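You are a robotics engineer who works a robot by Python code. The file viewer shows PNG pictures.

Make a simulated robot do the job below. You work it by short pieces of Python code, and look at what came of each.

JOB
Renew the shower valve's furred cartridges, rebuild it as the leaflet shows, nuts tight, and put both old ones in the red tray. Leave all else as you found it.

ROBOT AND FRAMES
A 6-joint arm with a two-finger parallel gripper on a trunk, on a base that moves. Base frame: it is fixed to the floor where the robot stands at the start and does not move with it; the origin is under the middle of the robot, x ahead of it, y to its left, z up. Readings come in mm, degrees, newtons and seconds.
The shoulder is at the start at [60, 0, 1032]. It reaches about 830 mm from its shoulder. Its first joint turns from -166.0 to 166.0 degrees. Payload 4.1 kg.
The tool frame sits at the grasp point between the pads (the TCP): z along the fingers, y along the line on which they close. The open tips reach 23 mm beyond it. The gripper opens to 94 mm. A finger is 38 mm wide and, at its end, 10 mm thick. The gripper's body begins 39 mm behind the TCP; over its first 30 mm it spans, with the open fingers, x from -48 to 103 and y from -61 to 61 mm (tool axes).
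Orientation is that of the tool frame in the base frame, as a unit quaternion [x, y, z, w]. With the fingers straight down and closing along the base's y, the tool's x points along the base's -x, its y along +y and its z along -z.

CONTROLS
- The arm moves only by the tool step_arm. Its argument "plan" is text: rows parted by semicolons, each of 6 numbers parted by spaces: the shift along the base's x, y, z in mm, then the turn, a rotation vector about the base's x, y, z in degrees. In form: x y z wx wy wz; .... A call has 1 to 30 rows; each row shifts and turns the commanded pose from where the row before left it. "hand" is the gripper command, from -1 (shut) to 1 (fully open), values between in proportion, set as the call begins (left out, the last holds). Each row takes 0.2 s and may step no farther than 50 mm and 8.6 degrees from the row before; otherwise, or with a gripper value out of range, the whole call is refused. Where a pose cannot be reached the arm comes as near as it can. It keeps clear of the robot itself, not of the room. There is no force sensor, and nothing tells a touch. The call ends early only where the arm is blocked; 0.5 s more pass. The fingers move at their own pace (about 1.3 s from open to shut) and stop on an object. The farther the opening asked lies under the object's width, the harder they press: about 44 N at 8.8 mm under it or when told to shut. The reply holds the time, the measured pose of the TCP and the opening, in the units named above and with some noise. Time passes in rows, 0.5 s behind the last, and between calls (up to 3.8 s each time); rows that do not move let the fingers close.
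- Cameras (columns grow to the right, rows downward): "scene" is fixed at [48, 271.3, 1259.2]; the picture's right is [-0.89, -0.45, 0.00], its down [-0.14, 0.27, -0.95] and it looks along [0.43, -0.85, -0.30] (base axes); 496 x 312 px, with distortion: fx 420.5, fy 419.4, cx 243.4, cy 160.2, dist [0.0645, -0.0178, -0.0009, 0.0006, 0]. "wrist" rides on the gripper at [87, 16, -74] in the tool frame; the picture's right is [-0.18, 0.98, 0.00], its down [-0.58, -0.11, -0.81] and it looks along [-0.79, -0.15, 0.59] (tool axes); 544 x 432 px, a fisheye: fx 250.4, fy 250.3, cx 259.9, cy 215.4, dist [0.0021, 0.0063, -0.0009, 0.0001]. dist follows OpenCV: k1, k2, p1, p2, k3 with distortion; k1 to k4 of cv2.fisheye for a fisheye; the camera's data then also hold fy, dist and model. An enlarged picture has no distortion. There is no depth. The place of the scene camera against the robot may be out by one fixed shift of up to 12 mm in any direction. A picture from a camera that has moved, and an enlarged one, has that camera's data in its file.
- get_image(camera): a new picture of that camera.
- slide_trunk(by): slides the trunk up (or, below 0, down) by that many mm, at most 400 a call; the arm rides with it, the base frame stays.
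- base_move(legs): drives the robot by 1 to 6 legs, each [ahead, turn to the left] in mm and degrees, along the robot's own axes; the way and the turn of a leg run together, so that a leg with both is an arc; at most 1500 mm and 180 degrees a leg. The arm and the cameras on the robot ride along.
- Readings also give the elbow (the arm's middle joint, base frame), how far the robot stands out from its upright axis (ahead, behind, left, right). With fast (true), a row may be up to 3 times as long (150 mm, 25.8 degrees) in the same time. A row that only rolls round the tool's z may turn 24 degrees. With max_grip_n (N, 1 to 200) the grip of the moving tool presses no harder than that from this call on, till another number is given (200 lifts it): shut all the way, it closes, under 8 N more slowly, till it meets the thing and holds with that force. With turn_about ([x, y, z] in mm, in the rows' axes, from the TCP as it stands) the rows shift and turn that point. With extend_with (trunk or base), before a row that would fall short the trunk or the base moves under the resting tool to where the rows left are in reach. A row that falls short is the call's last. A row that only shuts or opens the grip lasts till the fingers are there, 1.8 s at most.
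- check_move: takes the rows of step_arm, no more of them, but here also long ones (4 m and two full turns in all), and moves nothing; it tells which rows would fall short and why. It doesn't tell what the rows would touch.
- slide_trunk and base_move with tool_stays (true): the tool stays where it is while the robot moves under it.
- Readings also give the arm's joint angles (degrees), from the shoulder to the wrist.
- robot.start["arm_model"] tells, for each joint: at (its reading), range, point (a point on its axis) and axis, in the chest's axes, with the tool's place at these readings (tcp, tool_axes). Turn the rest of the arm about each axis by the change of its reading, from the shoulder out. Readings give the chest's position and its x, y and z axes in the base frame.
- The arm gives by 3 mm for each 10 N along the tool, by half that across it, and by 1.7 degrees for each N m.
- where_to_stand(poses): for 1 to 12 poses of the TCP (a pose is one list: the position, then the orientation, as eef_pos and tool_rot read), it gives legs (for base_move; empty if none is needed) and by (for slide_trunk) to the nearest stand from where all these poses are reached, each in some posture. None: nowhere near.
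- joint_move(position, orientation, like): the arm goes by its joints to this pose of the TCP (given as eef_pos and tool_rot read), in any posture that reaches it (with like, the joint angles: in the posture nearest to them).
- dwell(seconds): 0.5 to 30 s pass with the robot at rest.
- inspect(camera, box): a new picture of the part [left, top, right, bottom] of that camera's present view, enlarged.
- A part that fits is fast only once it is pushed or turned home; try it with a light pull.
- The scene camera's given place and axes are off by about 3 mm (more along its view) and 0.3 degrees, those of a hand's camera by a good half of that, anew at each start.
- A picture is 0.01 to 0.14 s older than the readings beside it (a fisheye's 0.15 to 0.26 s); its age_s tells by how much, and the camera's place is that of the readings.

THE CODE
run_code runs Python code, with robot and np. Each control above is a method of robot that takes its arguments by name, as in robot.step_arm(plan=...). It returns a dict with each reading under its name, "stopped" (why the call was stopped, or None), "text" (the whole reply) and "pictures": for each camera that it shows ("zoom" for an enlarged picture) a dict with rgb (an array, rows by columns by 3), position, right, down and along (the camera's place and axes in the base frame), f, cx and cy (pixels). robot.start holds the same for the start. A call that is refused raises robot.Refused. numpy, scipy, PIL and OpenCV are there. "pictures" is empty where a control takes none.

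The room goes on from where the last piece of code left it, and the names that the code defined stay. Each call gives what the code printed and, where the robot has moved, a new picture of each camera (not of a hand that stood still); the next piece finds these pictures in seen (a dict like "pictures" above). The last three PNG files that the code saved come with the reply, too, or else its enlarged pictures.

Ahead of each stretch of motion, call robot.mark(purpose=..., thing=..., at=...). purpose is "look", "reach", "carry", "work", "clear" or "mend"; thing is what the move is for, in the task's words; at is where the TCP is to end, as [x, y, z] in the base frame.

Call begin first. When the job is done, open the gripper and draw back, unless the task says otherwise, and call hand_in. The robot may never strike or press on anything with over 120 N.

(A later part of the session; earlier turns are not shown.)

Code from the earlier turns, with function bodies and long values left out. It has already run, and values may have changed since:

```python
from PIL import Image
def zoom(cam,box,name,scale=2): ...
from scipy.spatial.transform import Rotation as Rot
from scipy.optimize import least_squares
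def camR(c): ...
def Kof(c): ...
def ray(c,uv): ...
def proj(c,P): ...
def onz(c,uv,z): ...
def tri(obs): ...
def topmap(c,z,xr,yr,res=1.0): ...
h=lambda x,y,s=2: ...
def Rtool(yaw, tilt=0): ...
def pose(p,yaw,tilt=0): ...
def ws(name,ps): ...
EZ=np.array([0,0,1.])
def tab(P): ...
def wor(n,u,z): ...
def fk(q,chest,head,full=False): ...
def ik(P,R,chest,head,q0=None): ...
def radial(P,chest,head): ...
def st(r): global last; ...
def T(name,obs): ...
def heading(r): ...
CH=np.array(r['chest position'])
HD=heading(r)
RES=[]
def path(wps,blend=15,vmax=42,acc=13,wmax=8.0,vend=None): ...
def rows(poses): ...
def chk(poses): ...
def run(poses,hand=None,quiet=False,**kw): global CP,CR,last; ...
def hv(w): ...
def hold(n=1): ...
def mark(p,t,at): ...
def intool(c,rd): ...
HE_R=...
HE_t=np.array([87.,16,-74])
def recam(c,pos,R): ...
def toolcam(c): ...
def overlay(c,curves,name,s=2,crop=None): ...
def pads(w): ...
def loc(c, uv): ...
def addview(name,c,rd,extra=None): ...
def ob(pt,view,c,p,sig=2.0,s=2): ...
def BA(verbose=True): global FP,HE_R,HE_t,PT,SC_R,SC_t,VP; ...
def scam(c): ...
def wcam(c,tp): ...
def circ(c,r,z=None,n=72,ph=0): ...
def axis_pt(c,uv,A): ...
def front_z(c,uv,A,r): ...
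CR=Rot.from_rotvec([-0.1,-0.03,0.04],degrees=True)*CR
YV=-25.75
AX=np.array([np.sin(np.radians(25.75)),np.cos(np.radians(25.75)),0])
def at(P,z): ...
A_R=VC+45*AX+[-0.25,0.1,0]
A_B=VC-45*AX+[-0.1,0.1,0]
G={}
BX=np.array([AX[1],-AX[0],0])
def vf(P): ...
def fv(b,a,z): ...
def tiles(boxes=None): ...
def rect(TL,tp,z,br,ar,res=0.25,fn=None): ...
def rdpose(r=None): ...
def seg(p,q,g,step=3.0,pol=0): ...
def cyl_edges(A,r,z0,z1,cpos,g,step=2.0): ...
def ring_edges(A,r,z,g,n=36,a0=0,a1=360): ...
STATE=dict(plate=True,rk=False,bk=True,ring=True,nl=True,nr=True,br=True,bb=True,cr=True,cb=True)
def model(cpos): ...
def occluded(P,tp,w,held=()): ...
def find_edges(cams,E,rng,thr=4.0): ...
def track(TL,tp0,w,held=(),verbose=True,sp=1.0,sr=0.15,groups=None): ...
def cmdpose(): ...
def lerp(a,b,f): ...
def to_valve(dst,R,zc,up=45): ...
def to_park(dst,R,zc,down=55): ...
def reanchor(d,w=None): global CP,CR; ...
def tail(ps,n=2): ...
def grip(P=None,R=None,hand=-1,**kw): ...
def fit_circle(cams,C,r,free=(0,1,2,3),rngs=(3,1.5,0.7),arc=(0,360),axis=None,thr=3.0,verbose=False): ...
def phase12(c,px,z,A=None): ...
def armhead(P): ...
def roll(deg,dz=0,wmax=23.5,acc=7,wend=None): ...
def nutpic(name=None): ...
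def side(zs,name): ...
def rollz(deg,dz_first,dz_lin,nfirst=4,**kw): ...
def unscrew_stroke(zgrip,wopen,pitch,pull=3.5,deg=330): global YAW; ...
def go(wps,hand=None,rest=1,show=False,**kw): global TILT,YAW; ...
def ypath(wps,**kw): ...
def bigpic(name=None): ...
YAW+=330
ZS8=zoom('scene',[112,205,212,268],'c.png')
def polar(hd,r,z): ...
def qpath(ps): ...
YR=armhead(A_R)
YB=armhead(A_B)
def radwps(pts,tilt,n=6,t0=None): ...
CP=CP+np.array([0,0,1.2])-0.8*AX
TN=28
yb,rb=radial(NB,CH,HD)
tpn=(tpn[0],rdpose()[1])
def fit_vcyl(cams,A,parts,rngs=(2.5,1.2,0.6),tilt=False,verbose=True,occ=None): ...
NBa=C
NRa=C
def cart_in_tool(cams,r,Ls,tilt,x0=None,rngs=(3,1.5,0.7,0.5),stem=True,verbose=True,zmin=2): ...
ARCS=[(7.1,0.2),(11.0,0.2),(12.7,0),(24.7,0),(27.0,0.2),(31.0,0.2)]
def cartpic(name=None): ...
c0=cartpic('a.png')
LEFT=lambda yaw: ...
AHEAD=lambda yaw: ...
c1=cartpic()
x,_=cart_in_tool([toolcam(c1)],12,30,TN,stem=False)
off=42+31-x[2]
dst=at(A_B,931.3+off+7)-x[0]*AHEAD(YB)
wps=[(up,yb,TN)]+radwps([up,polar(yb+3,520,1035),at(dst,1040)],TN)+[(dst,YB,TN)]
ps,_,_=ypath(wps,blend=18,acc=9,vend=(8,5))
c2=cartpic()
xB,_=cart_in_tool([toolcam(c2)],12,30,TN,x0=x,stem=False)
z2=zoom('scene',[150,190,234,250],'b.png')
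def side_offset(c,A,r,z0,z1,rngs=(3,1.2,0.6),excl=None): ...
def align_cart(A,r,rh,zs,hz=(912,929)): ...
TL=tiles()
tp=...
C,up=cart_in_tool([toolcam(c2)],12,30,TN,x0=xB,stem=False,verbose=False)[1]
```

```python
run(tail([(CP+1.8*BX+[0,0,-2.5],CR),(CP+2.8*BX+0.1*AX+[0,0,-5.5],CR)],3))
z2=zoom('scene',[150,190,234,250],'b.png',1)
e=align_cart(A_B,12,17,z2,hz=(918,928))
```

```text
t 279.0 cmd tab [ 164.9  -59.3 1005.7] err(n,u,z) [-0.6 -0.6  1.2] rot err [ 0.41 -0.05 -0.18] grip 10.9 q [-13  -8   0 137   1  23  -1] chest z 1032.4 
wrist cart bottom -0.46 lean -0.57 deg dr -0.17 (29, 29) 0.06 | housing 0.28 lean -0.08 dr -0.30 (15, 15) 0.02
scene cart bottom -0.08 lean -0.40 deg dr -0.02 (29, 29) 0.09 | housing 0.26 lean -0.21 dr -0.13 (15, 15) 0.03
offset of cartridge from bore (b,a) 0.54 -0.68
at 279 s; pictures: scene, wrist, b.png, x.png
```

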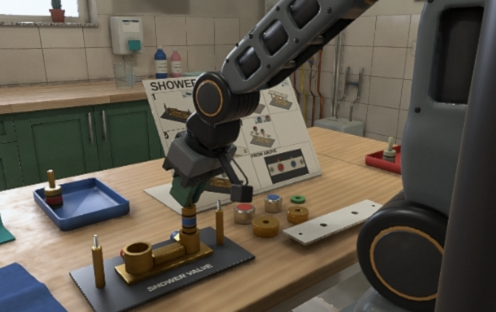

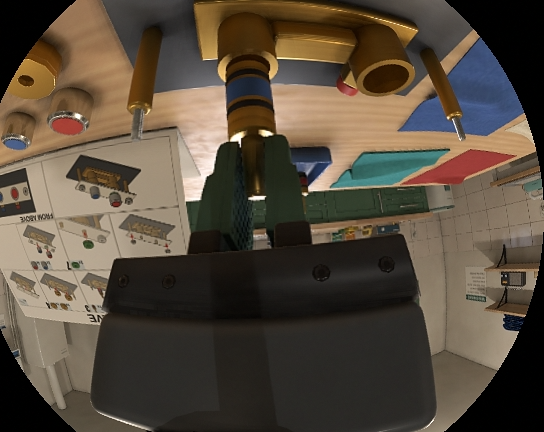

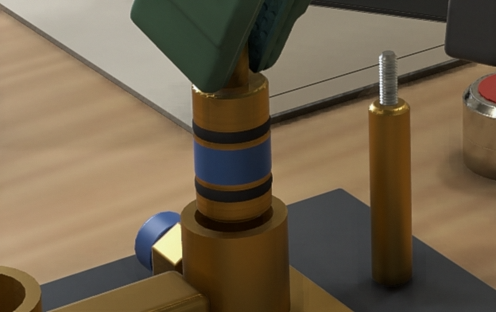

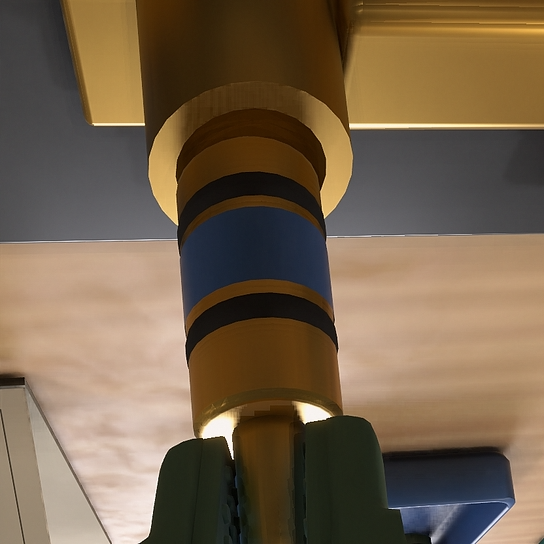

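```python
a=CP-0.4*BX+0.7*AX
run([(a+[0,0,-1],CR),(a+[0,0,-3],CR),(a+[0,0,-5.5],CR),(a+[0,0,-8.5],CR),(a+[0,0,-12],CR)])
assert RES[-1]['e'][2]<4.5
mark('work','new cartridge (blue)',at(CP,972))
go([(at(CP,970.5),None)],vmax=6,acc=4,rest=1)
c3=cartpic(); z2=zoom('scene',[150,190,234,250],'b.png',1); side([c3,z2],'b.png')
```

```text
t 280.5 cmd tab [164.5 -58.5 993.7] err(n,u,z) [-1.  -1.4  1.2] rot err [ 0.43  0.17 -0.19] grip 10.9 q [-14  -6   0 138   1  21   0] chest z 1032.4 
t 281.9 cmd tab [164.5 -58.5 970.5] err(n,u,z) [-1.9 -0.9  0.9] rot err [ 0.42 -0.17 -0.29] grip 10.9 q [-13  -3   0 140   2  16  -1] chest z 1032.5
at 282 s; pictures: scene, wrist, b.png
```

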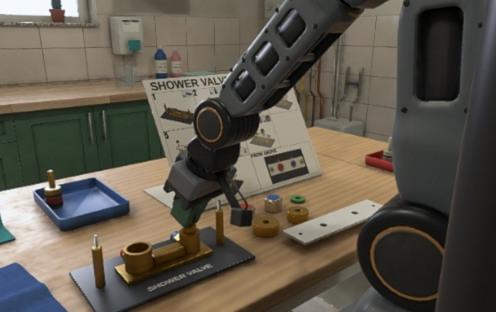

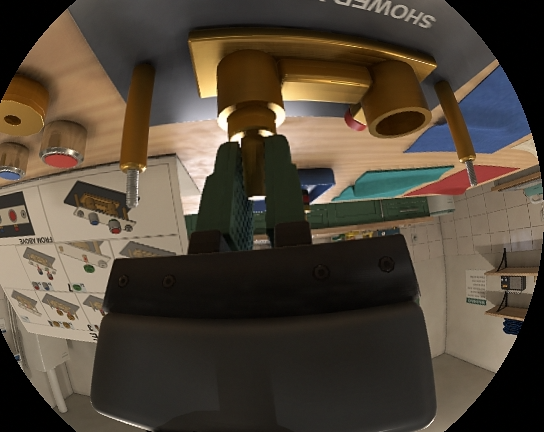

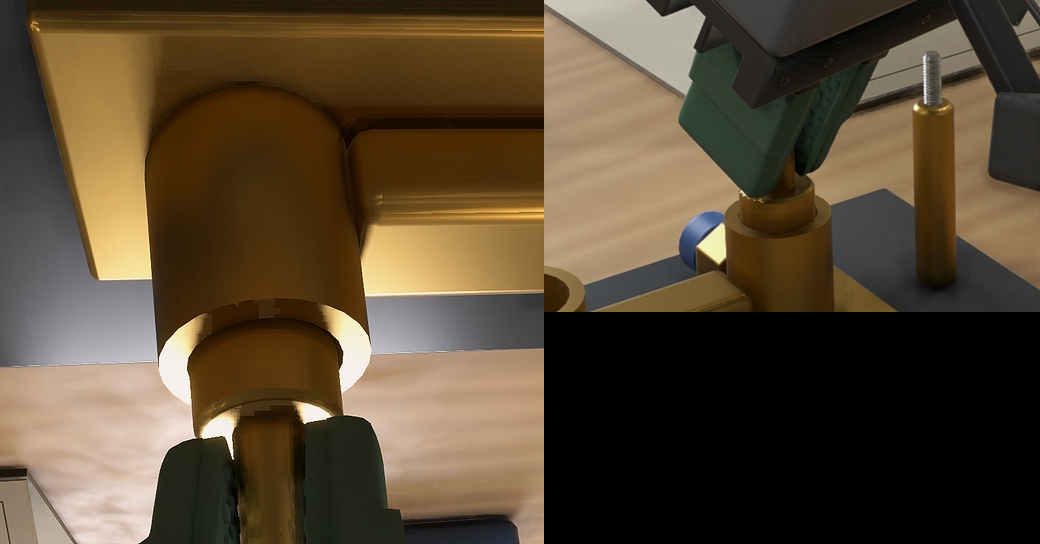

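```python
a=CP.copy()
run([(at(a,968),CR),(at(a,965.5),CR),(at(a,965.5),CR)]); zp=last['eef_pos'][2]; c4=cartpic()
run([(at(a,969),CR),(at(a,972),CR),(at(a,974),CR),(at(a,974),CR),(at(a,974),CR)]); print(zp,last['eef_pos'][2]); c5=cartpic(); side([c4,c5],'a.png')
```

```text
t 282.9 cmd tab [164.5 -58.5 965.5] err(n,u,z) [-1.9 -0.6  5.8] rot err [ 0.18 -0.14 -0.23] grip 10.9 q [-14  -3   0 139   0  16   0] chest z 1032.6 
t 283.9 cmd tab [164.5 -58.5 974. ] err(n,u,z) [-1.9 -0.5  0.8] rot err [ 0.29 -0.15 -0.21] grip 10.9 q [-13  -4   0 139   1  16   0] chest z 1032.1 
971.3 974.8
at 284 s; pictures: scene, wrist, a.png
```

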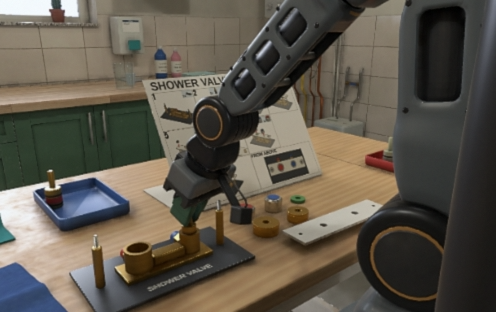

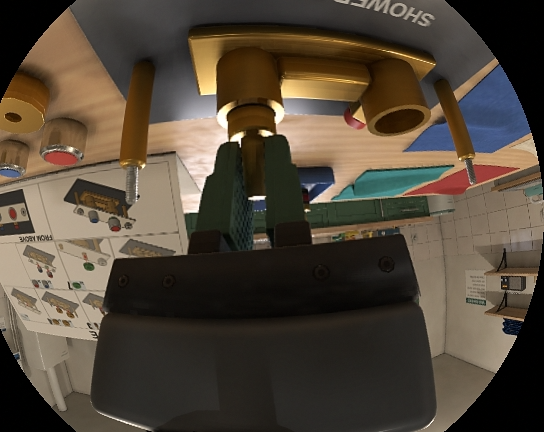

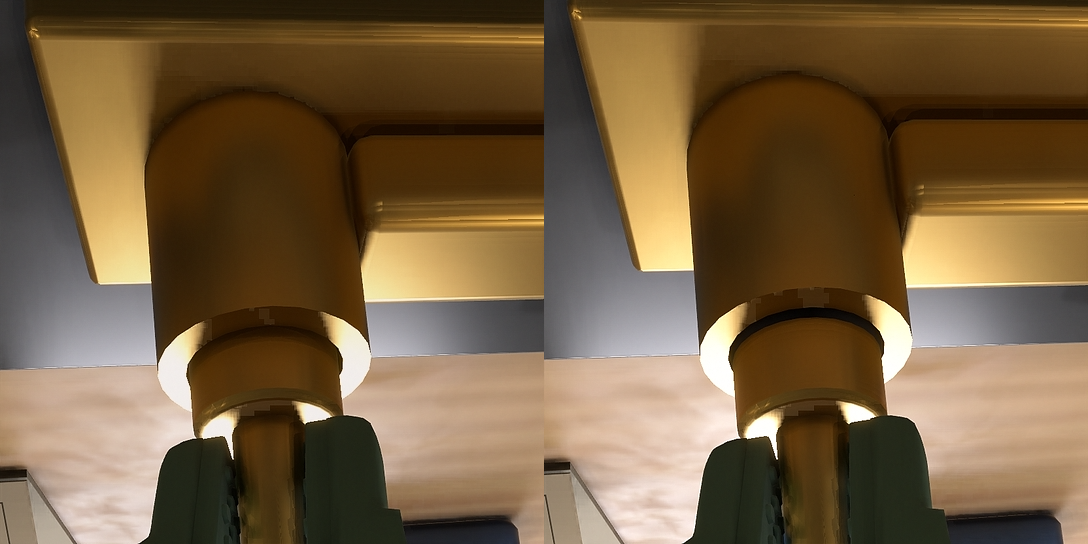

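```python
C,up=cart_in_tool([toolcam(c2)],12,30,TN,x0=xB,stem=False,verbose=False)[1]
def upcam(c,C,up):
    "camera in a frame with the cartridge upright and its body top at the origin"
    R=Rot.align_vectors([[0,0,1],[0,1,0]],[up,[0,1,0]],weights=[1000,1])[0].as_matrix(); return recam(c,R@(HE_t-C),R@HE_R)
for nm,c_ in (('slid',c3),('pressed',c4),('pulled',c5)):
    cu=upcam(c_,C,up); a0=np.degrees(np.arctan2(*cu['position'][1::-1]))
    print(nm,fit_circle([cu],[0,0,-10.5 if nm!='pulled' else -12.5],16.85,free=(2,),arc=(a0-70,a0+70),rngs=(1.5,0.8,0.5)),fit_circle([cu],[0,0,-10.5 if nm!='pulled' else -12.5],16.85,free=(0,1,2),arc=(a0-110,a0+110),rngs=(1.5,0.8,0.5)))
print('scene now',); z2=zoom('scene',[160,205,220,250],'b.png')
```

```text
slid [  0.     0.   -10.73  16.85] [ -0.48   0.45 -10.4   16.85]
pressed [ 0.    0.   -9.58 16.85] [-0.56  0.27 -9.2  16.85]
pulled [  0.     0.   -12.49  16.85] [ -0.55   0.15 -12.08  16.85]
scene now
at 284 s; pictures: b.png
```

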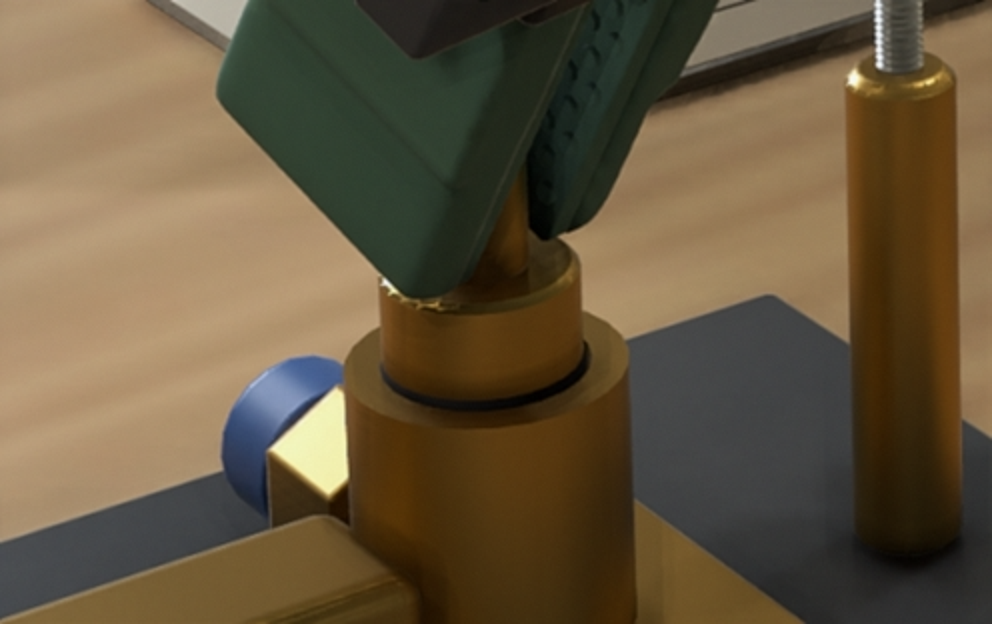

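```python
mark('work','new cartridge (blue)',at(CP,972))
a=CP-0.6*BX
go([(at(a,1006.5),None)],vmax=10,acc=5,rest=3)
z2=zoom('scene',[150,190,234,250],'b.png',1)
e=align_cart(A_B,12,17,z2,hz=(918,928))
```

```text
t 285.6 cmd tab [ 163.9  -58.5 1006.5] err(n,u,z) [-1.6 -0.3  1.4] rot err [ 0.18 -0.14 -0.23] grip 10.9 q [-13  -8   0 137   1  23   0] chest z 1032.1 
wrist cart bottom 0.43 lean -0.27 deg dr 0.02 (29, 29) 0.07 | housing 0.79 lean 0.17 dr 0.01 (15, 14) 0.01
scene cart bottom 0.40 lean -0.23 deg dr -0.03 (29, 29) 0.06 | housing 0.26 lean -0.72 dr -0.13 (15, 15) 0.04
offset of cartridge from bore (b,a) 0.79 -0.28
at 286 s; pictures: scene, wrist, b.png, x.png
```

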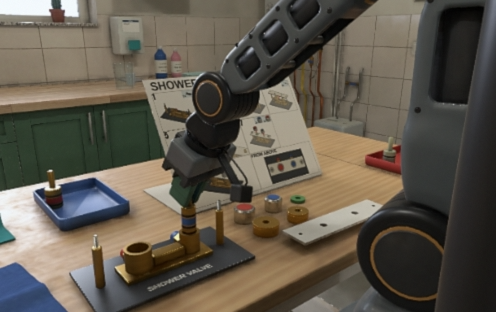

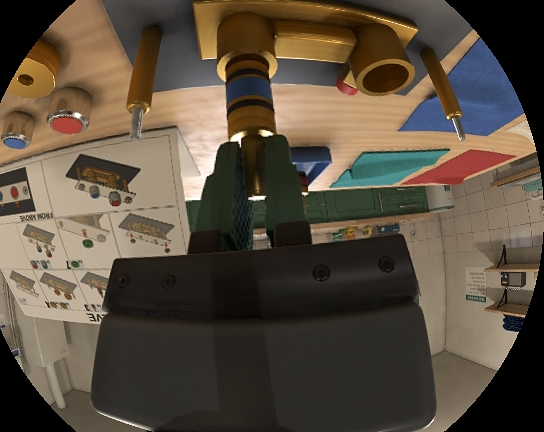

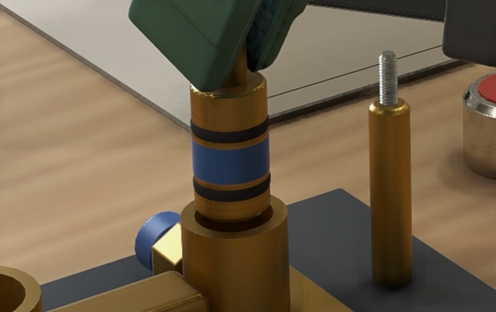

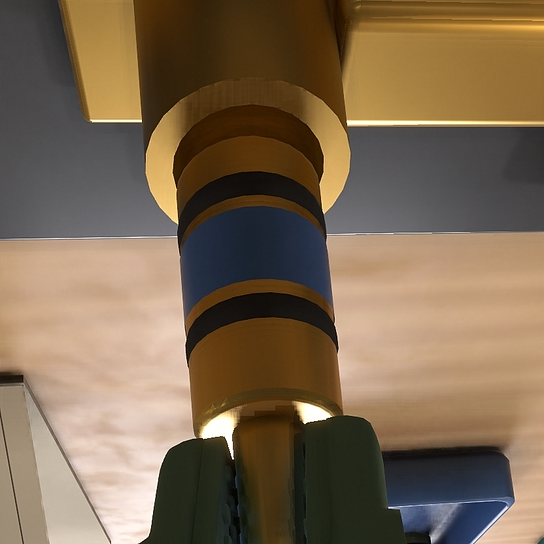

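```python
def protr(c_,C,up,rh,z0=-10.3):
    cu=upcam(c_,C,up); a0=np.degrees(np.arctan2(*cu['position'][1::-1]))
    return -round(float(fit_circle([cu],[0,0,z0],rh,free=(0,1,2),arc=(a0-110,a0+110),rngs=(2.0,0.8,0.5))[2]),2)
a=CP-0.5*BX+0.3*AX
run([(at(a,z_),CR) for z_ in (1005,1002.5,999.5,995,989,983,977,972,968,964,961,960.5,960.5)]); c4=cartpic(); print('pressed',protr(c4,C,up,16.85))
run([(at(a,z_),CR) for z_ in (964,968,970.5,971.8,971.8,971.8)]); c5=cartpic(); print('pulled',protr(c5,C,up,16.85)); side([c4,c5],'a.png')
```

```text
t 288.3 cmd tab [163.4 -58.2 960.5] err(n,u,z) [-0.1 -0.8 10.9] rot err [ 0.15 -0.39 -0.24] grip 10.9 q [-14  -3   0 140   0  15   0] chest z 1031.9 
pressed 9.17
t 289.6 cmd tab [163.4 -58.2 971.8] err(n,u,z) [-0.9 -1.3  1.6] rot err [ 0.2  -0.15 -0.35] grip 10.9 q [-14  -4   0 140   0  16   0] chest z 1031.3 
pulled 11.1
at 290 s; pictures: scene, wrist, a.png
```

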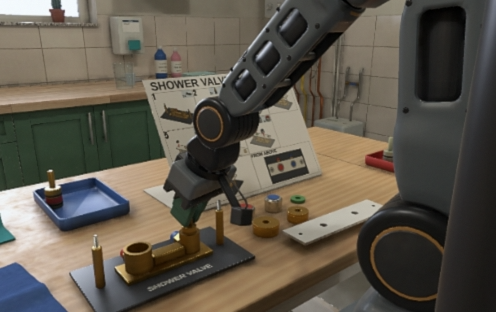

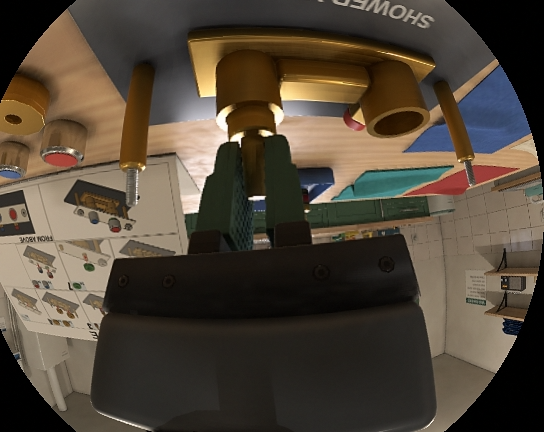

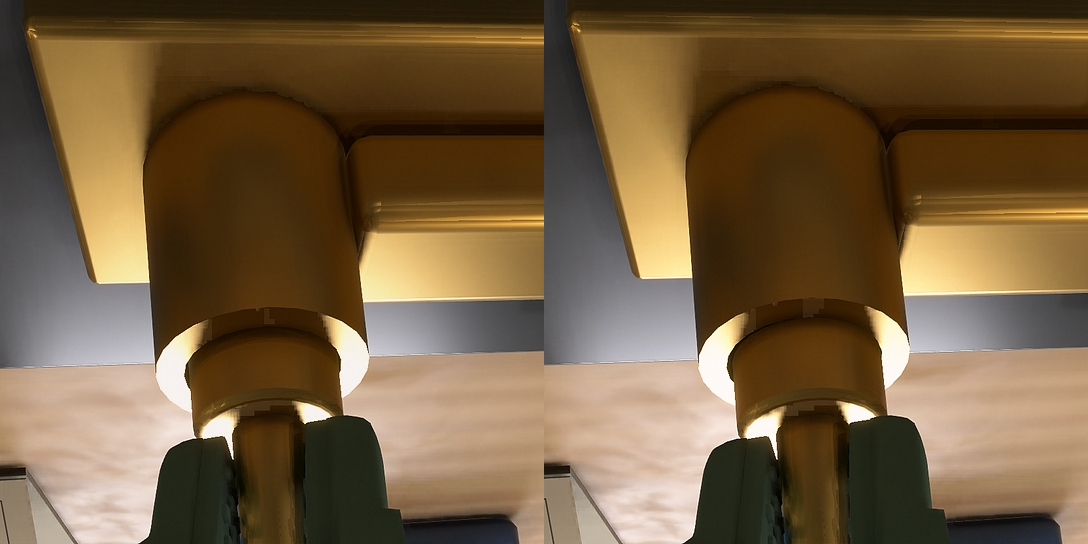

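```python
run([(at(a,969.8),CR),(at(a,968.8),CR)],quiet=True); 
mark('clear','new cartridge (blue)',CP+[0,0,50])
run([(at(a,969.5),CR),(at(a,970),CR)],hand=hv(38)); STATE['cb']=True
TR=34; NR=at(NRa,958); yr,rr_=radial(NR,CH,HD); pre=polar(yr,rr_-22,978)
mark('reach','new cartridge (red)',NR)
up_=at(a,1028)
wps=[(up_,YAW,TN)]+radwps([up_,polar(yr,520,1030),pre],TR,t0=TN)
ps,_,_=ypath(wps,blend=20); print([tab(p).round().astype(int).tolist() for p,_ in ps]); print(qpath(ps)[::3])
go(wps,blend=20,rest=2)
ZN=zoom('wrist',[195,50,325,200],'a.png',1)
ZS10=zoom('scene',[160,205,220,250],'b.png',1); print('blue stem top',axis_pt(scam(ZS10),(246,26),A_B))
```

```text
t 291.4 cmd tab [163.4 -58.2 970. ] err(n,u,z) [-2.3 -0.1  1.7] rot err [ 0.2  -0.15 -0.35] grip 37.8 q [-14  -3   0 140   0  16   0] chest z 1031.3 
[[163, -58, 977], [163, -58, 997], [171, -56, 1026], [210, -42, 1029], [249, -28, 1029], [288, -14, 1030], [328, -1, 1026], [367, 10, 1015], [406, 21, 1004], [444, 32, 994], [475, 40, 985], [493, 45, 980], [500, 47, 978]]
[[-14, -4, 139, 0, 17, 0, 0], [-14, -2, 126, 0, 27, 0, 0], [-15, 19, 102, 0, 29, 0, 0], [-15, 42, 71, 0, 34, 0, 0], [-15, 56, 49, 0, 41, 0, 0]]
t 294.5 cmd tab [499.6  46.9 978. ] err(n,u,z) [-0.9 -0.7  2.4] rot err [ 0.3   0.16 -0.31] grip 37.8 q [-15  55   0  50   0  41   0] chest z 1031.3 
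blue stem top (-2.167370339701602, 971.5987070425872)
at 295 s; pictures: scene, wrist, a.png, b.png
```

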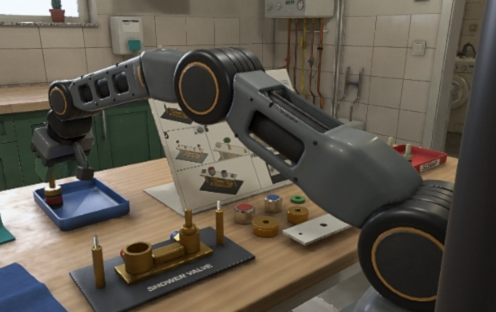

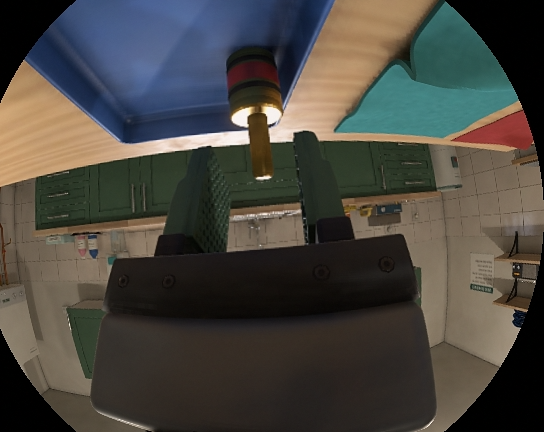

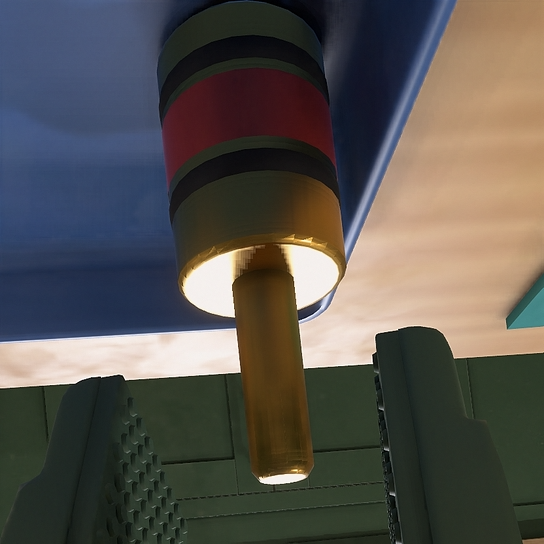

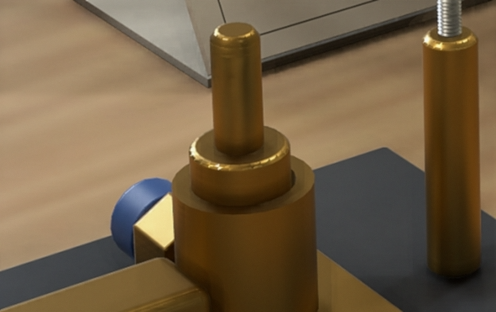

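```python
print('blue stem top',axis_pt(scam(ZS10),(235,31),A_B))
x,_=cart_in_tool([toolcam(ZN)],16,38,TR,x0=np.array([22,0.5,-21,0,0.]),rngs=(4,2,1,0.5))
dst=CP+x[0]*AHEAD(YAW)+x[1]*LEFT(YAW)+[0,0,x[2]+0.3]
go([(dst,None)],vmax=12,acc=6,rest=2)
c0=cartpic('a.png'); x,_=cart_in_tool([toolcam(c0)],16,38,TR)
```

```text
blue stem top (0.4383042419172153, 970.480972545458)
  cart: ahead,left,up [ 25.59   0.23 -23.47] lean ahead,left [ 6.06 -0.62] {'arc11': (10, -0.41), 'arc12.7': (16, -0.29), 'arc24.7': (11, 0.21), 'arc27': (16, 0.01), 'arc31': (17, -0.11), 'arc7.1': (3, -0.56), 'body+': (28, 0.06), 'body-': (28, -0.03), 'stem+': (30, -0.03), 'stem-': (30, 0.04)}
t 296.2 cmd tab [524.3  53.9 954.8] err(n,u,z) [1.7 1.6 1.7] rot err [ 0.29  0.05 -0.31] grip 37.8 q [-16  67   0  32   0  47   0] chest z 1031.3 
  cart: ahead,left,up [-3.34 -0.38  1.36] lean ahead,left [0.01 0.29] {'arc11': (20, 0.05), 'arc12.7': (21, -0.02), 'arc24.7': (21, -0.01), 'arc27': (20, -0.0), 'arc31': (21, 0.01), 'arc7.1': (21, -0.02), 'body+': (29, -0.03), 'body-': (29, 0.04), 'stem+': (13, 0.03), 'stem-': (14, -0.11)}
at 296 s; pictures: scene, wrist, a.png
```

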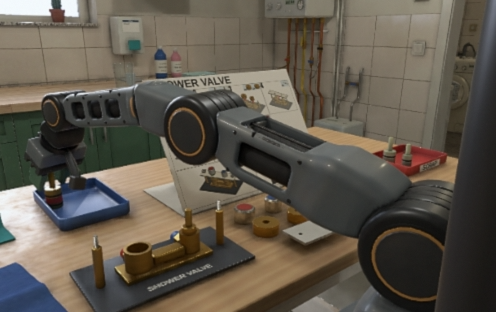

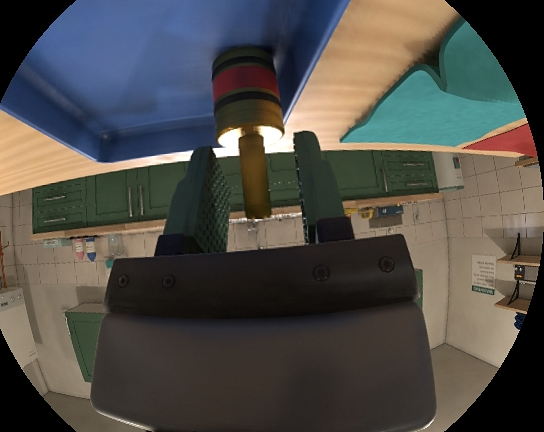

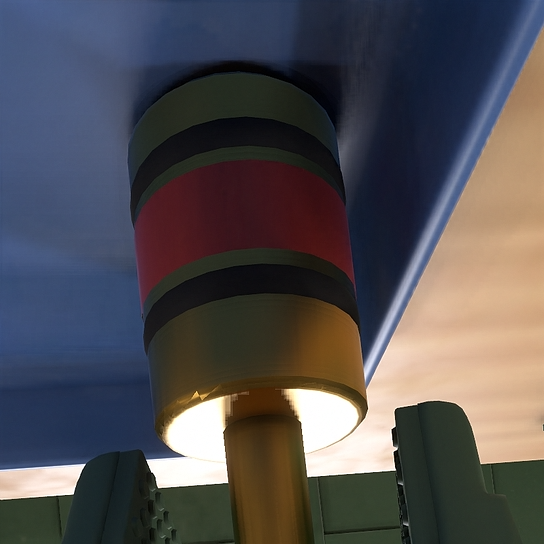

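```python
run([(CP-2.8*AHEAD(YAW)-0.4*LEFT(YAW)+[0,0,2.3],CR)],quiet=True)
grip()
c1=cartpic(); x,_=cart_in_tool([toolcam(c1)],16,38,TR,stem=False)
assert abs(x[3])<2 and abs(x[4])<2 and 9<last['grip_width']<13
a=CP.copy(); off=42+31-x[2]; print('bottom below TCP',off)
dst=at(A_R,931.3+off+5.5)-x[0]*AHEAD(YR)+1.6*AHEAD(YR)+0.4*LEFT(YR)
mark('carry','new cartridge (red)',at(dst,899.2+off))
up_=polar(yr,rr_-8,1005)
wps=[(up_,yr,TR)]+radwps([up_,polar(yr+2,600,1030),at(dst,1040)],TR)+[(dst,YR,TR)]
ps,_,_=ypath(wps,blend=18,acc=9,vend=(8,5)); print([tab(p).round().astype(int).tolist() for p,_ in ps]); print(qpath(ps)[::3])
go(wps,blend=18,acc=9,vend=(8,5),rest=3)
c2=cartpic(); xR,(C,up)=cart_in_tool([toolcam(c2)],16,38,TR,x0=x,stem=False)
z2=zoom('scene',[96,205,180,270],'b.png',1); side([c2,z2],'b.png')
e=align_cart(A_R,16,21,z2,hz=(920,929))
```

```text
t 297.8 cmd tab [521.7  52.8 957.1] err(n,u,z) [0.2 0.  1.7] rot err [ 0.29  0.05 -0.31] grip 11.2 q [-16  66   0  34   0  46   0] chest z 1031.3 
  cart: ahead,left,up [-1.51 -0.21 -0.42] lean ahead,left [-0.05 -0.05] {'arc11': (21, 0.05), 'arc12.7': (21, -0.03), 'arc24.7': (21, -0.0), 'arc27': (20, 0.0), 'arc31': (21, -0.0), 'arc7.1': (21, -0.02), 'body+': (29, -0.01), 'body-': (29, -0.01)}
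bottom below TCP 73.42033007977469
[[521, 53, 962], [518, 52, 975], [514, 51, 997], [488, 48, 1010], [450, 44, 1017], [409, 40, 1025], [369, 37, 1031], [328, 36, 1033], [286, 35, 1035], [245, 34, 1036], [209, 33, 1038], [181, 32, 1039], [167, 32, 1029], [167, 32, 1019], [167, 32, 1014], [167, 32, 1010]]
[[-15, 64, 36, 0, 46, 0, 0], [-16, 51, 52, 0, 43, 0, 0], [-18, 26, 91, 0, 29, 0, 0], [-22, 6, 118, 0, 23, 0, 0], [-26, -6, 132, 0, 20, 0, 0], [-26, -4, 134, 0, 16, 0, 0]]
t 301.8 cmd tab [ 166.5   32.1 1010.2] err(n,u,z) [ 1.4 -0.4  1.1] rot err [ 0.16 -0.08 -0.5 ] grip 11.1 q [-26  -4   0 134  -1  16   1] chest z 1031.3 
  cart: ahead,left,up [-2.19 -0.17  0.01] lean ahead,left [-0.49  0.06] {'arc11': (21, 0.04), 'arc12.7': (20, -0.03), 'arc24.7': (21, -0.01), 'arc27': (21, 0.01), 'arc31': (21, 0.0), 'arc7.1': (21, -0.03), 'body+': (28, -0.02), 'body-': (29, 0.01)}
wrist cart bottom -0.13 lean -0.41 deg dr -0.30 (29, 29) 0.07 | housing -0.48 lean 4.11 dr -1.05 (8, 12) 0.2
scene cart bottom 0.96 lean -0.41 deg dr -0.03 (29, 29) 0.06 | housing 0.06 lean -0.93 dr -0.10 (11, 13) 0.06
offset of cartridge from bore (b,a) 0.81 0.65
at 302 s; pictures: scene, wrist, b.png, x.png
```

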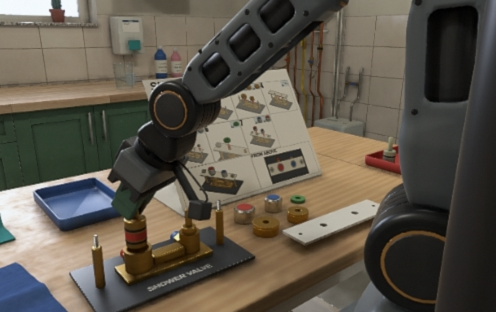

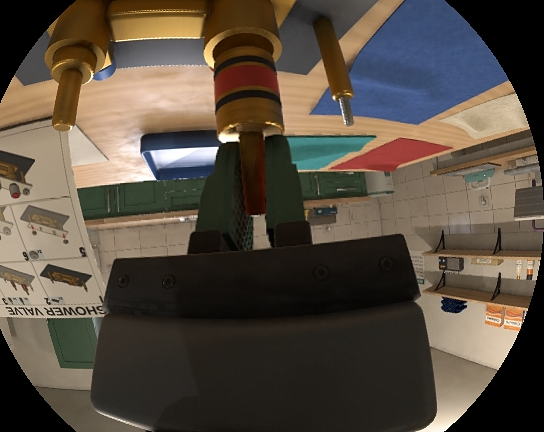

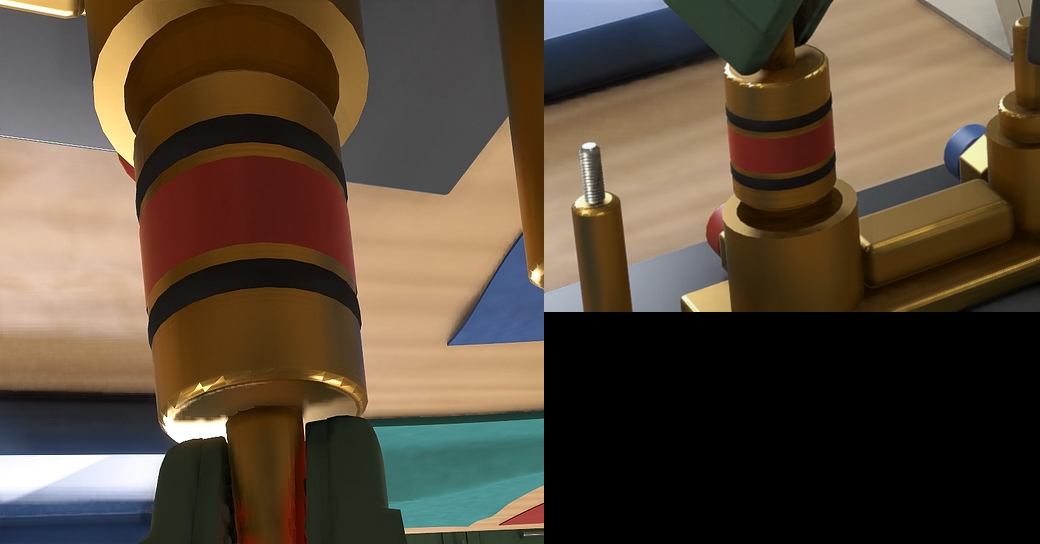

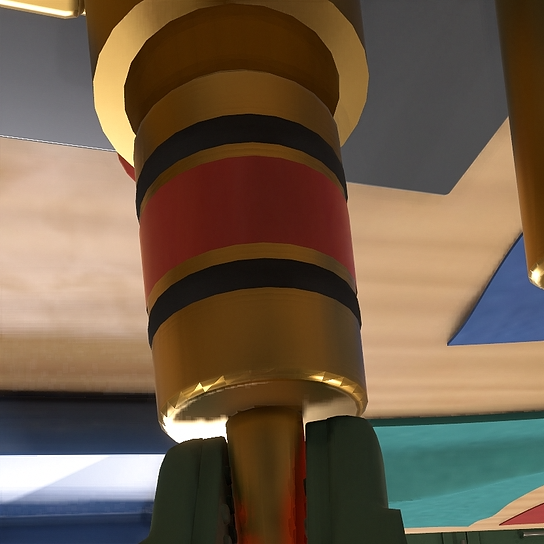

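```python
_cartpic=cartpic
def cartpic(name=None):
    z=robot.inspect(camera='wrist',box=[195,4,305,150])['pictures']['zoom']
    if name: Image.fromarray(z['rgb']).save(name)
    return z
z2=zoom('scene',[96,205,180,270],'b.png',1)
e=align_cart(A_R,16,21,z2,hz=(920,930))
TL=tiles(); tp=track(TL,rdpose(),11,held=[(np.zeros(3),np.array([np.sin(np.radians(TR)),0,np.cos(np.radians(TR))]),16,0,73)],verbose=2,sp=1.5)
print('bottom by tracker',vf(tp[0]+tp[1]@(C-42*up)),'axis',(tp[1]@up)@BX*57.3,(tp[1]@up)@AX*57.3,'bore',vf(A_R))
```

```text
wrist cart bottom -0.18 lean -0.35 deg dr -0.31 (29, 29) 0.07 | housing -0.03 lean 0.29 dr -0.40 (14, 13) 0.03
scene cart bottom 0.98 lean -0.45 deg dr -0.04 (29, 29) 0.07 | housing 0.00 lean -1.46 dr -0.15 (14, 14) 0.12
offset of cartridge from bore (b,a) 1.63 0.41
  track: valve frame [   2.61   45.53 1011.72] +- [0.2 0.2 0.1] | minus cmd (b,a,z) [ 0.33 -1.27  1.5 ] rot [ 0.29 -0.16 -0.63] | minus reading [-1.13 -0.9   0.42]
   {'bF': (37, -0.02, 0.06), 'bL': (33, -0.11, 0.06), 'bR': (11, 0.02, 0.03), 'postLL': (27, 0.01, 0.05), 'postLR': (27, -0.0, 0.03), 'postRR': (27, -0.01, 0.02), 'qL': (12, 0.27, 0.02), 'qR': (4, -0.13, 0.01), 'txtA': (2, -0.0, 0.49), 'txtB': (4, -0.29, 0.0)}
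bottom by tracker [  1.1   44.92 938.73] axis -0.480346436023051 -0.5001510832847049 bore [ -0.27  44.98 972.57]
at 302 s; pictures: b.png, x.png
```

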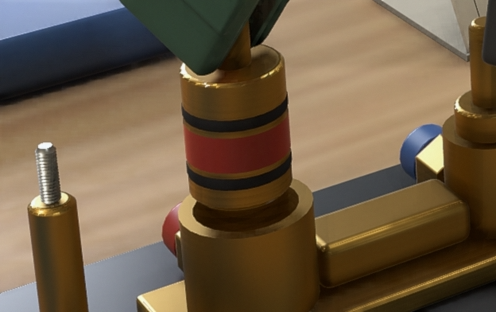

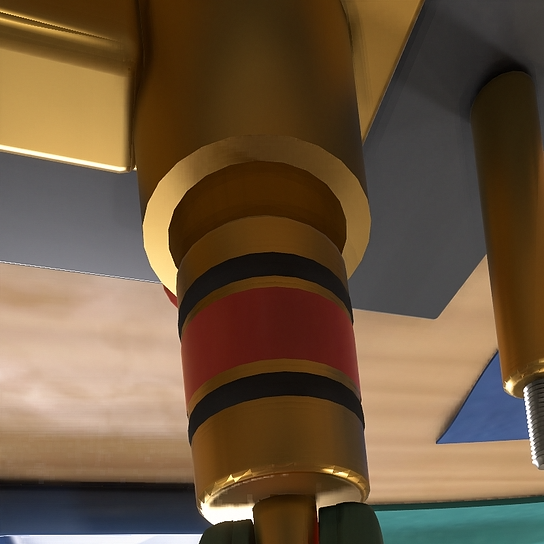

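```python
a=CP-1.5*BX-0.1*AX
run([(at(a,z_),CR) for z_ in (1008.5,1006.5,1004.5,1002.5,1000,997,994)])
assert RES[-1]['e'][2]<5
mark('work','new cartridge (red)',at(CP,972))
go([(at(CP,966),None)],vmax=6,acc=4,rest=2)
c4=cartpic('a.png'); print('protrusion',protr(c4,C,up,20.85))
```

```text
t 303.6 cmd tab [165.   32.1 994. ] err(n,u,z) [ 1.  -1.4 -0.8] rot err [ 0.16 -0.08 -0.5 ] grip 11.1 q [-26  -2   0 136  -1  12   2] chest z 1031.3 
t 305.2 cmd tab [165.   32.1 966. ] err(n,u,z) [ 1.3 -1.1  5.4] rot err [ 0.16 -0.19 -0.5 ] grip 11.1 q [-26   1   0 137  -1   8   2] chest z 1031.7 
protrusion 9.35
at 305 s; pictures: scene, wrist, a.png
```

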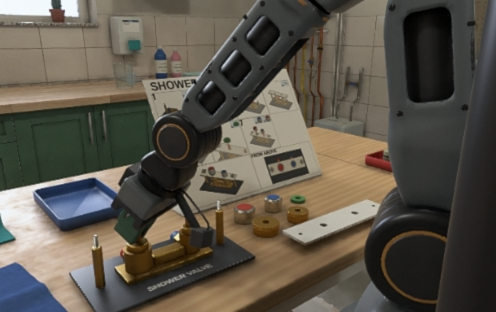

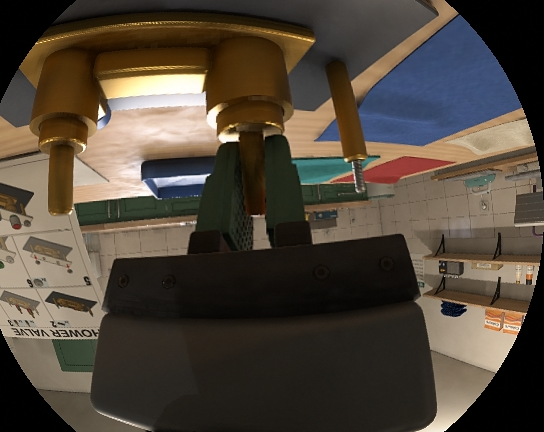

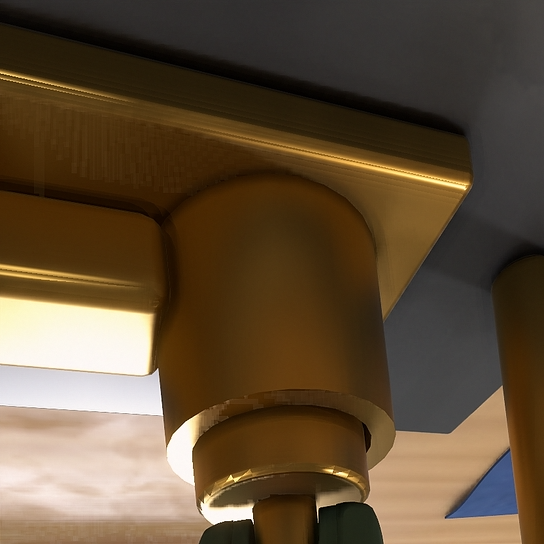

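```python
def fit_nut(c,N,R,H,x0,ph=None,freeR=False,rngs=(2.5,1.2,0.6,0.4),verbose=True,bev=0.25):
    "c in tool axes; returns x,y,z of the top's centre, phase, R"
    def geo(x,R):
        P=[];Tn=[];g=[]; a=np.radians(x[3]+360/N*np.arange(N+1)); ap=R*np.cos(np.pi/N)
        for i in range(N):
            am=(a[i]+a[i+1])/2; n=np.array([np.cos(am),np.sin(am),0]); t=np.array([-n[1],n[0],0]); L=R*np.sin(np.pi/N)
            for f in (-0.6,-0.3,0,0.3,0.6):
                p=x[:3]+ap*n+f*L*t
                if n[0]>0.55: P.append(p+[0,0,H]); Tn.append(t); g.append('bot')
                elif n[0]<0.3: P.append(p+[0,0,bev*0.5]-bev*0.3*n); Tn.append(t); g.append('top' if abs(n[1])<0.85 else 'side')
        return np.array(P),np.array(Tn),np.array(g)
    def run1(ph):
        x=np.r_[x0,ph,R].astype(float)
        for rng in rngs:
            P,Tn,g=geo(x,x[4]); F=find_edges([c],[(p,t,'',0) for p,t in zip(P,Tn)],rng,2.0); k=[i for i,_,_ in F]; D=np.array([d for _,d,_ in F])@camR(c).T; xs=x.copy()
            a0=x[3]
            def f(y,split=False):
                xx=np.r_[y,R][:5]; Rz=Rot.from_euler('z',xx[3]-a0,degrees=True).as_matrix()
                Q=(P[k]-xs[:3])@Rz.T; Q[:,:2]*=xx[4]/xs[4]; Q+=xx[:3]; T_=Tn[k]@Rz.T
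                Nn=np.cross(T_,Q-c['position']); Nn/=np.linalg.norm(Nn,axis=1)[:,None]; o=np.sum(Nn*D,1)*np.linalg.norm(Q-c['position'],axis=1)
                return o if split else np.r_[o,(y[:3]-x0)*0.03]
            s=least_squares(f,x[:5 if freeR else 4],loss='cauchy',f_scale=max(0.08,rng/5)); x[:len(s.x)]=s.x
        o=f(s.x,True); return x,np.sum(abs(o)<0.12),o,g[k],len(P)
    res=[run1(p) for p in ([ph] if ph is not None else np.arange(4)*90/N)]
    x,sc,o,g,n=max(res,key=lambda r:r[1])
    if verbose: print('  nut',x[:3].round(2),'phase %.1f R %.2f'%(x[3]%(360/N),x[4]),'inliers',int(sc),'/',n,{str(k):round(float(np.median(o[g==k])),2) for k in np.unique(g)})
    return x
for k,N,R,H,z0 in [('br',12,26,21,6.5),('br_rel',12,26,21,7),('bb',11,22,21,4.5),('bb_rel',11,22,21,4.5),('nr',12,13,9.4,11),('nr_rel',12,13,9.4,9),('nl',12,13,9.4,12),('nl_rel',12,13,9.4,12)]:
    print(k); fit_nut(toolcam(G[k]),N,R,H,np.array([0,0,z0])); fit_nut(toolcam(G[k]),N,R,H,np.array([0,0,z0]),freeR=True)
```

```text
br
  nut [ 0.89 -0.2   6.23] phase 15.1 R 26.00 inliers 43 / 50 {'bot': -0.0, 'side': 0.01, 'top': -0.03}
  nut [ 0.11 -0.37  7.02] phase 15.2 R 26.30 inliers 44 / 50 {'bot': -0.01, 'side': 0.01, 'top': -0.01}
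br_rel
  nut [ 0.92 -0.16  6.75] phase 15.0 R 26.00 inliers 45 / 50 {'bot': -0.0, 'side': 0.01, 'top': -0.01}
  nut [ 0.14 -0.32  7.53] phase 15.0 R 26.30 inliers 46 / 50 {'bot': -0.0, 'side': -0.01, 'top': 0.01}
bb
  nut [ 1.07 -0.03  3.64] phase 26.8 R 22.00 inliers 31 / 55 {'bot': -0.04, 'side': 0.01, 'top': -0.01}
  nut [-2.1  -0.75  6.51] phase 25.6 R 22.86 inliers 29 / 55 {'bot': -0.0, 'side': 0.01, 'top': -0.01}
bb_rel
  nut [1.06 0.05 3.94] phase 27.4 R 22.00 inliers 25 / 55 {'bot': -0.14, 'side': 0.04, 'top': -0.01}
  nut [ 0.28 -0.12  4.37] phase 4.2 R 22.11 inliers 29 / 55 {'bot': -0.02, 'side': 0.0, 'top': -0.01}
nr
  nut [-1.91 -0.39 11.72] phase 22.7 R 13.00 inliers 48 / 55 {'bot': 0.0, 'side': 0.02, 'top': -0.01}
  nut [-2.46 -0.48 12.28] phase 22.9 R 13.10 inliers 47 / 55 {'bot': 0.0, 'side': 0.02, 'top': -0.01}
nr_rel
  nut [-1.68 -0.75  9.65] phase 23.1 R 13.00 inliers 52 / 55 {'bot': -0.01, 'side': 0.06, 'top': -0.02}
  nut [-4.51 -1.29 12.43] phase 23.1 R 13.52 inliers 55 / 55 {'bot': -0.01, 'side': 0.01, 'top': -0.0}
nl
  nut [-1.67 -0.58 13.03] phase 8.3 R 13.00 inliers 35 / 55 {'bot': -0.0, 'side': -0.02, 'top': 0.01}
  nut [10.96  1.8   0.19] phase 7.0 R 10.50 inliers 38 / 55 {'bot': -0.0, 'side': -0.02, 'top': -0.0}
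nl_rel
  nut [-2.23 -0.84 14.07] phase 7.4 R 13.00 inliers 35 / 55 {'bot': 0.02, 'side': -0.24, 'top': 0.02}
  nut [4.55 0.57 7.12] phase 7.0 R 11.70 inliers 47 / 55 {'bot': 0.04, 'side': -0.01, 'top': 0.0}
at 305 s; pictures: none, as the robot has not moved
```

```python
for N in (11,12):
    for R in (21.6,22,22.4): print(N,R,end=''); fit_nut(toolcam(G['bb_rel']),N,R,21,np.array([0,0,4.5]))
a=CP.copy(); mark('clear','new cartridge (red)',CP+[0,0,55])
run([(at(a,969.5),CR),(at(a,971),CR),(at(a,971),CR)],hand=hv(64)); STATE['cr']=True
dst=wor(156.0,-223.5,906.0); mark('reach','brass nut (red side)',dst)
mid=at(lerp(a,dst,0.66),1030)
go([(at(a,1036),YAW,TR),(mid,armhead(mid),10),(at(dst,975),YV,0),(dst,YV,0)],blend=18,vend=(8,5),rest=2,show=True)
b0=bigpic('a.png'); x=fit_nut(toolcam(b0),12,26,21,np.array([0,0,6.5]))
ZS11=zoom('scene',[112,205,212,268],'b.png',1)
for nm,A,z0 in (('red',A_R,979.2),('blue',A_B,971.2)):
    c=scam(ZS11); print(nm,'stem side offset',side_offset(c,A,6,946,z0-4)[1:],'top z (old/new)',[fit_circle([scam(zz)],at(A,z0),4.0,free=(2,),rngs=(1.0,0.6))[2] for zz in (ZS8,ZS11)])
```

```text
11 21.6  nut [1.65 0.03 3.07] phase 11.3 R 21.60 inliers 27 / 50 {'bot': 0.01, 'side': 0.04, 'top': -0.0}
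11 22  nut [1.06 0.05 3.94] phase 27.4 R 22.00 inliers 25 / 55 {'bot': -0.14, 'side': 0.04, 'top': -0.01}
11 22.4  nut [-0.34 -0.35  5.04] phase 2.3 R 22.40 inliers 26 / 55 {'bot': -0.03, 'side': -0.0, 'top': -0.02}
12 21.6  nut [1.19 0.06 3.58] phase 8.3 R 21.60 inliers 43 / 55 {'bot': -0.02, 'side': 0.1, 'top': -0.03}
12 22  nut [ 0.01 -0.18  4.75] phase 8.5 R 22.00 inliers 49 / 55 {'bot': -0.01, 'side': 0.04, 'top': -0.03}
12 22.4  nut [-1.18 -0.43  5.92] phase 8.4 R 22.40 inliers 49 / 55 {'bot': 0.0, 'side': -0.0, 'top': -0.01}
t 306.4 cmd tab [165.   32.1 971. ] err(n,u,z) [ 1.8 -0.1  1.7] rot err [ 0.06 -0.19 -0.17] grip 63.5 q [-26   1   0 137  -1   8   1] chest z 1031.6 
[[1, 47, 978], [1, 47, 998], [1, 45, 1030], [1, 6, 1035], [1, -35, 1033], [0, -75, 1032], [0, -116, 1030], [0, -153, 1010], [0, -188, 988], [0, -209, 958], [0, -209, 930], [0, -209, 916], [0, -209, 910], [0, -209, 906]]
t 309.7 cmd tab [ 156.  -223.5  906. ] err(n,u,z) [ 0.5 -0.7  2.8] rot err [ 0.2  -0.16 -0.49] grip 63.5 q [ 13  14   0 127   0  38 -12] chest z 1031.6 
  nut [-0.59 -0.37  6.67] phase 14.8 R 26.00 inliers 47 / 50 {'bot': -0.01, 'side': 0.02, 'top': -0.01}
red stem side offset (np.float64(0.009912206069943013), np.float64(-0.13471264513634776), np.float64(-0.14674207956989757), (42, 42), 0.03) top z (old/new) [np.float64(979.5193637875486), np.float64(979.6087391010575)]
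blue stem side offset (np.float64(0.6770544373087483), np.float64(-0.49667939082880525), np.float64(-0.10346988655870097), (31, 31), 0.05) top z (old/new) [np.float64(971.2605618839981), np.float64(970.8111216841187)]
at 310 s; pictures: scene, wrist, a.png, b.png
```

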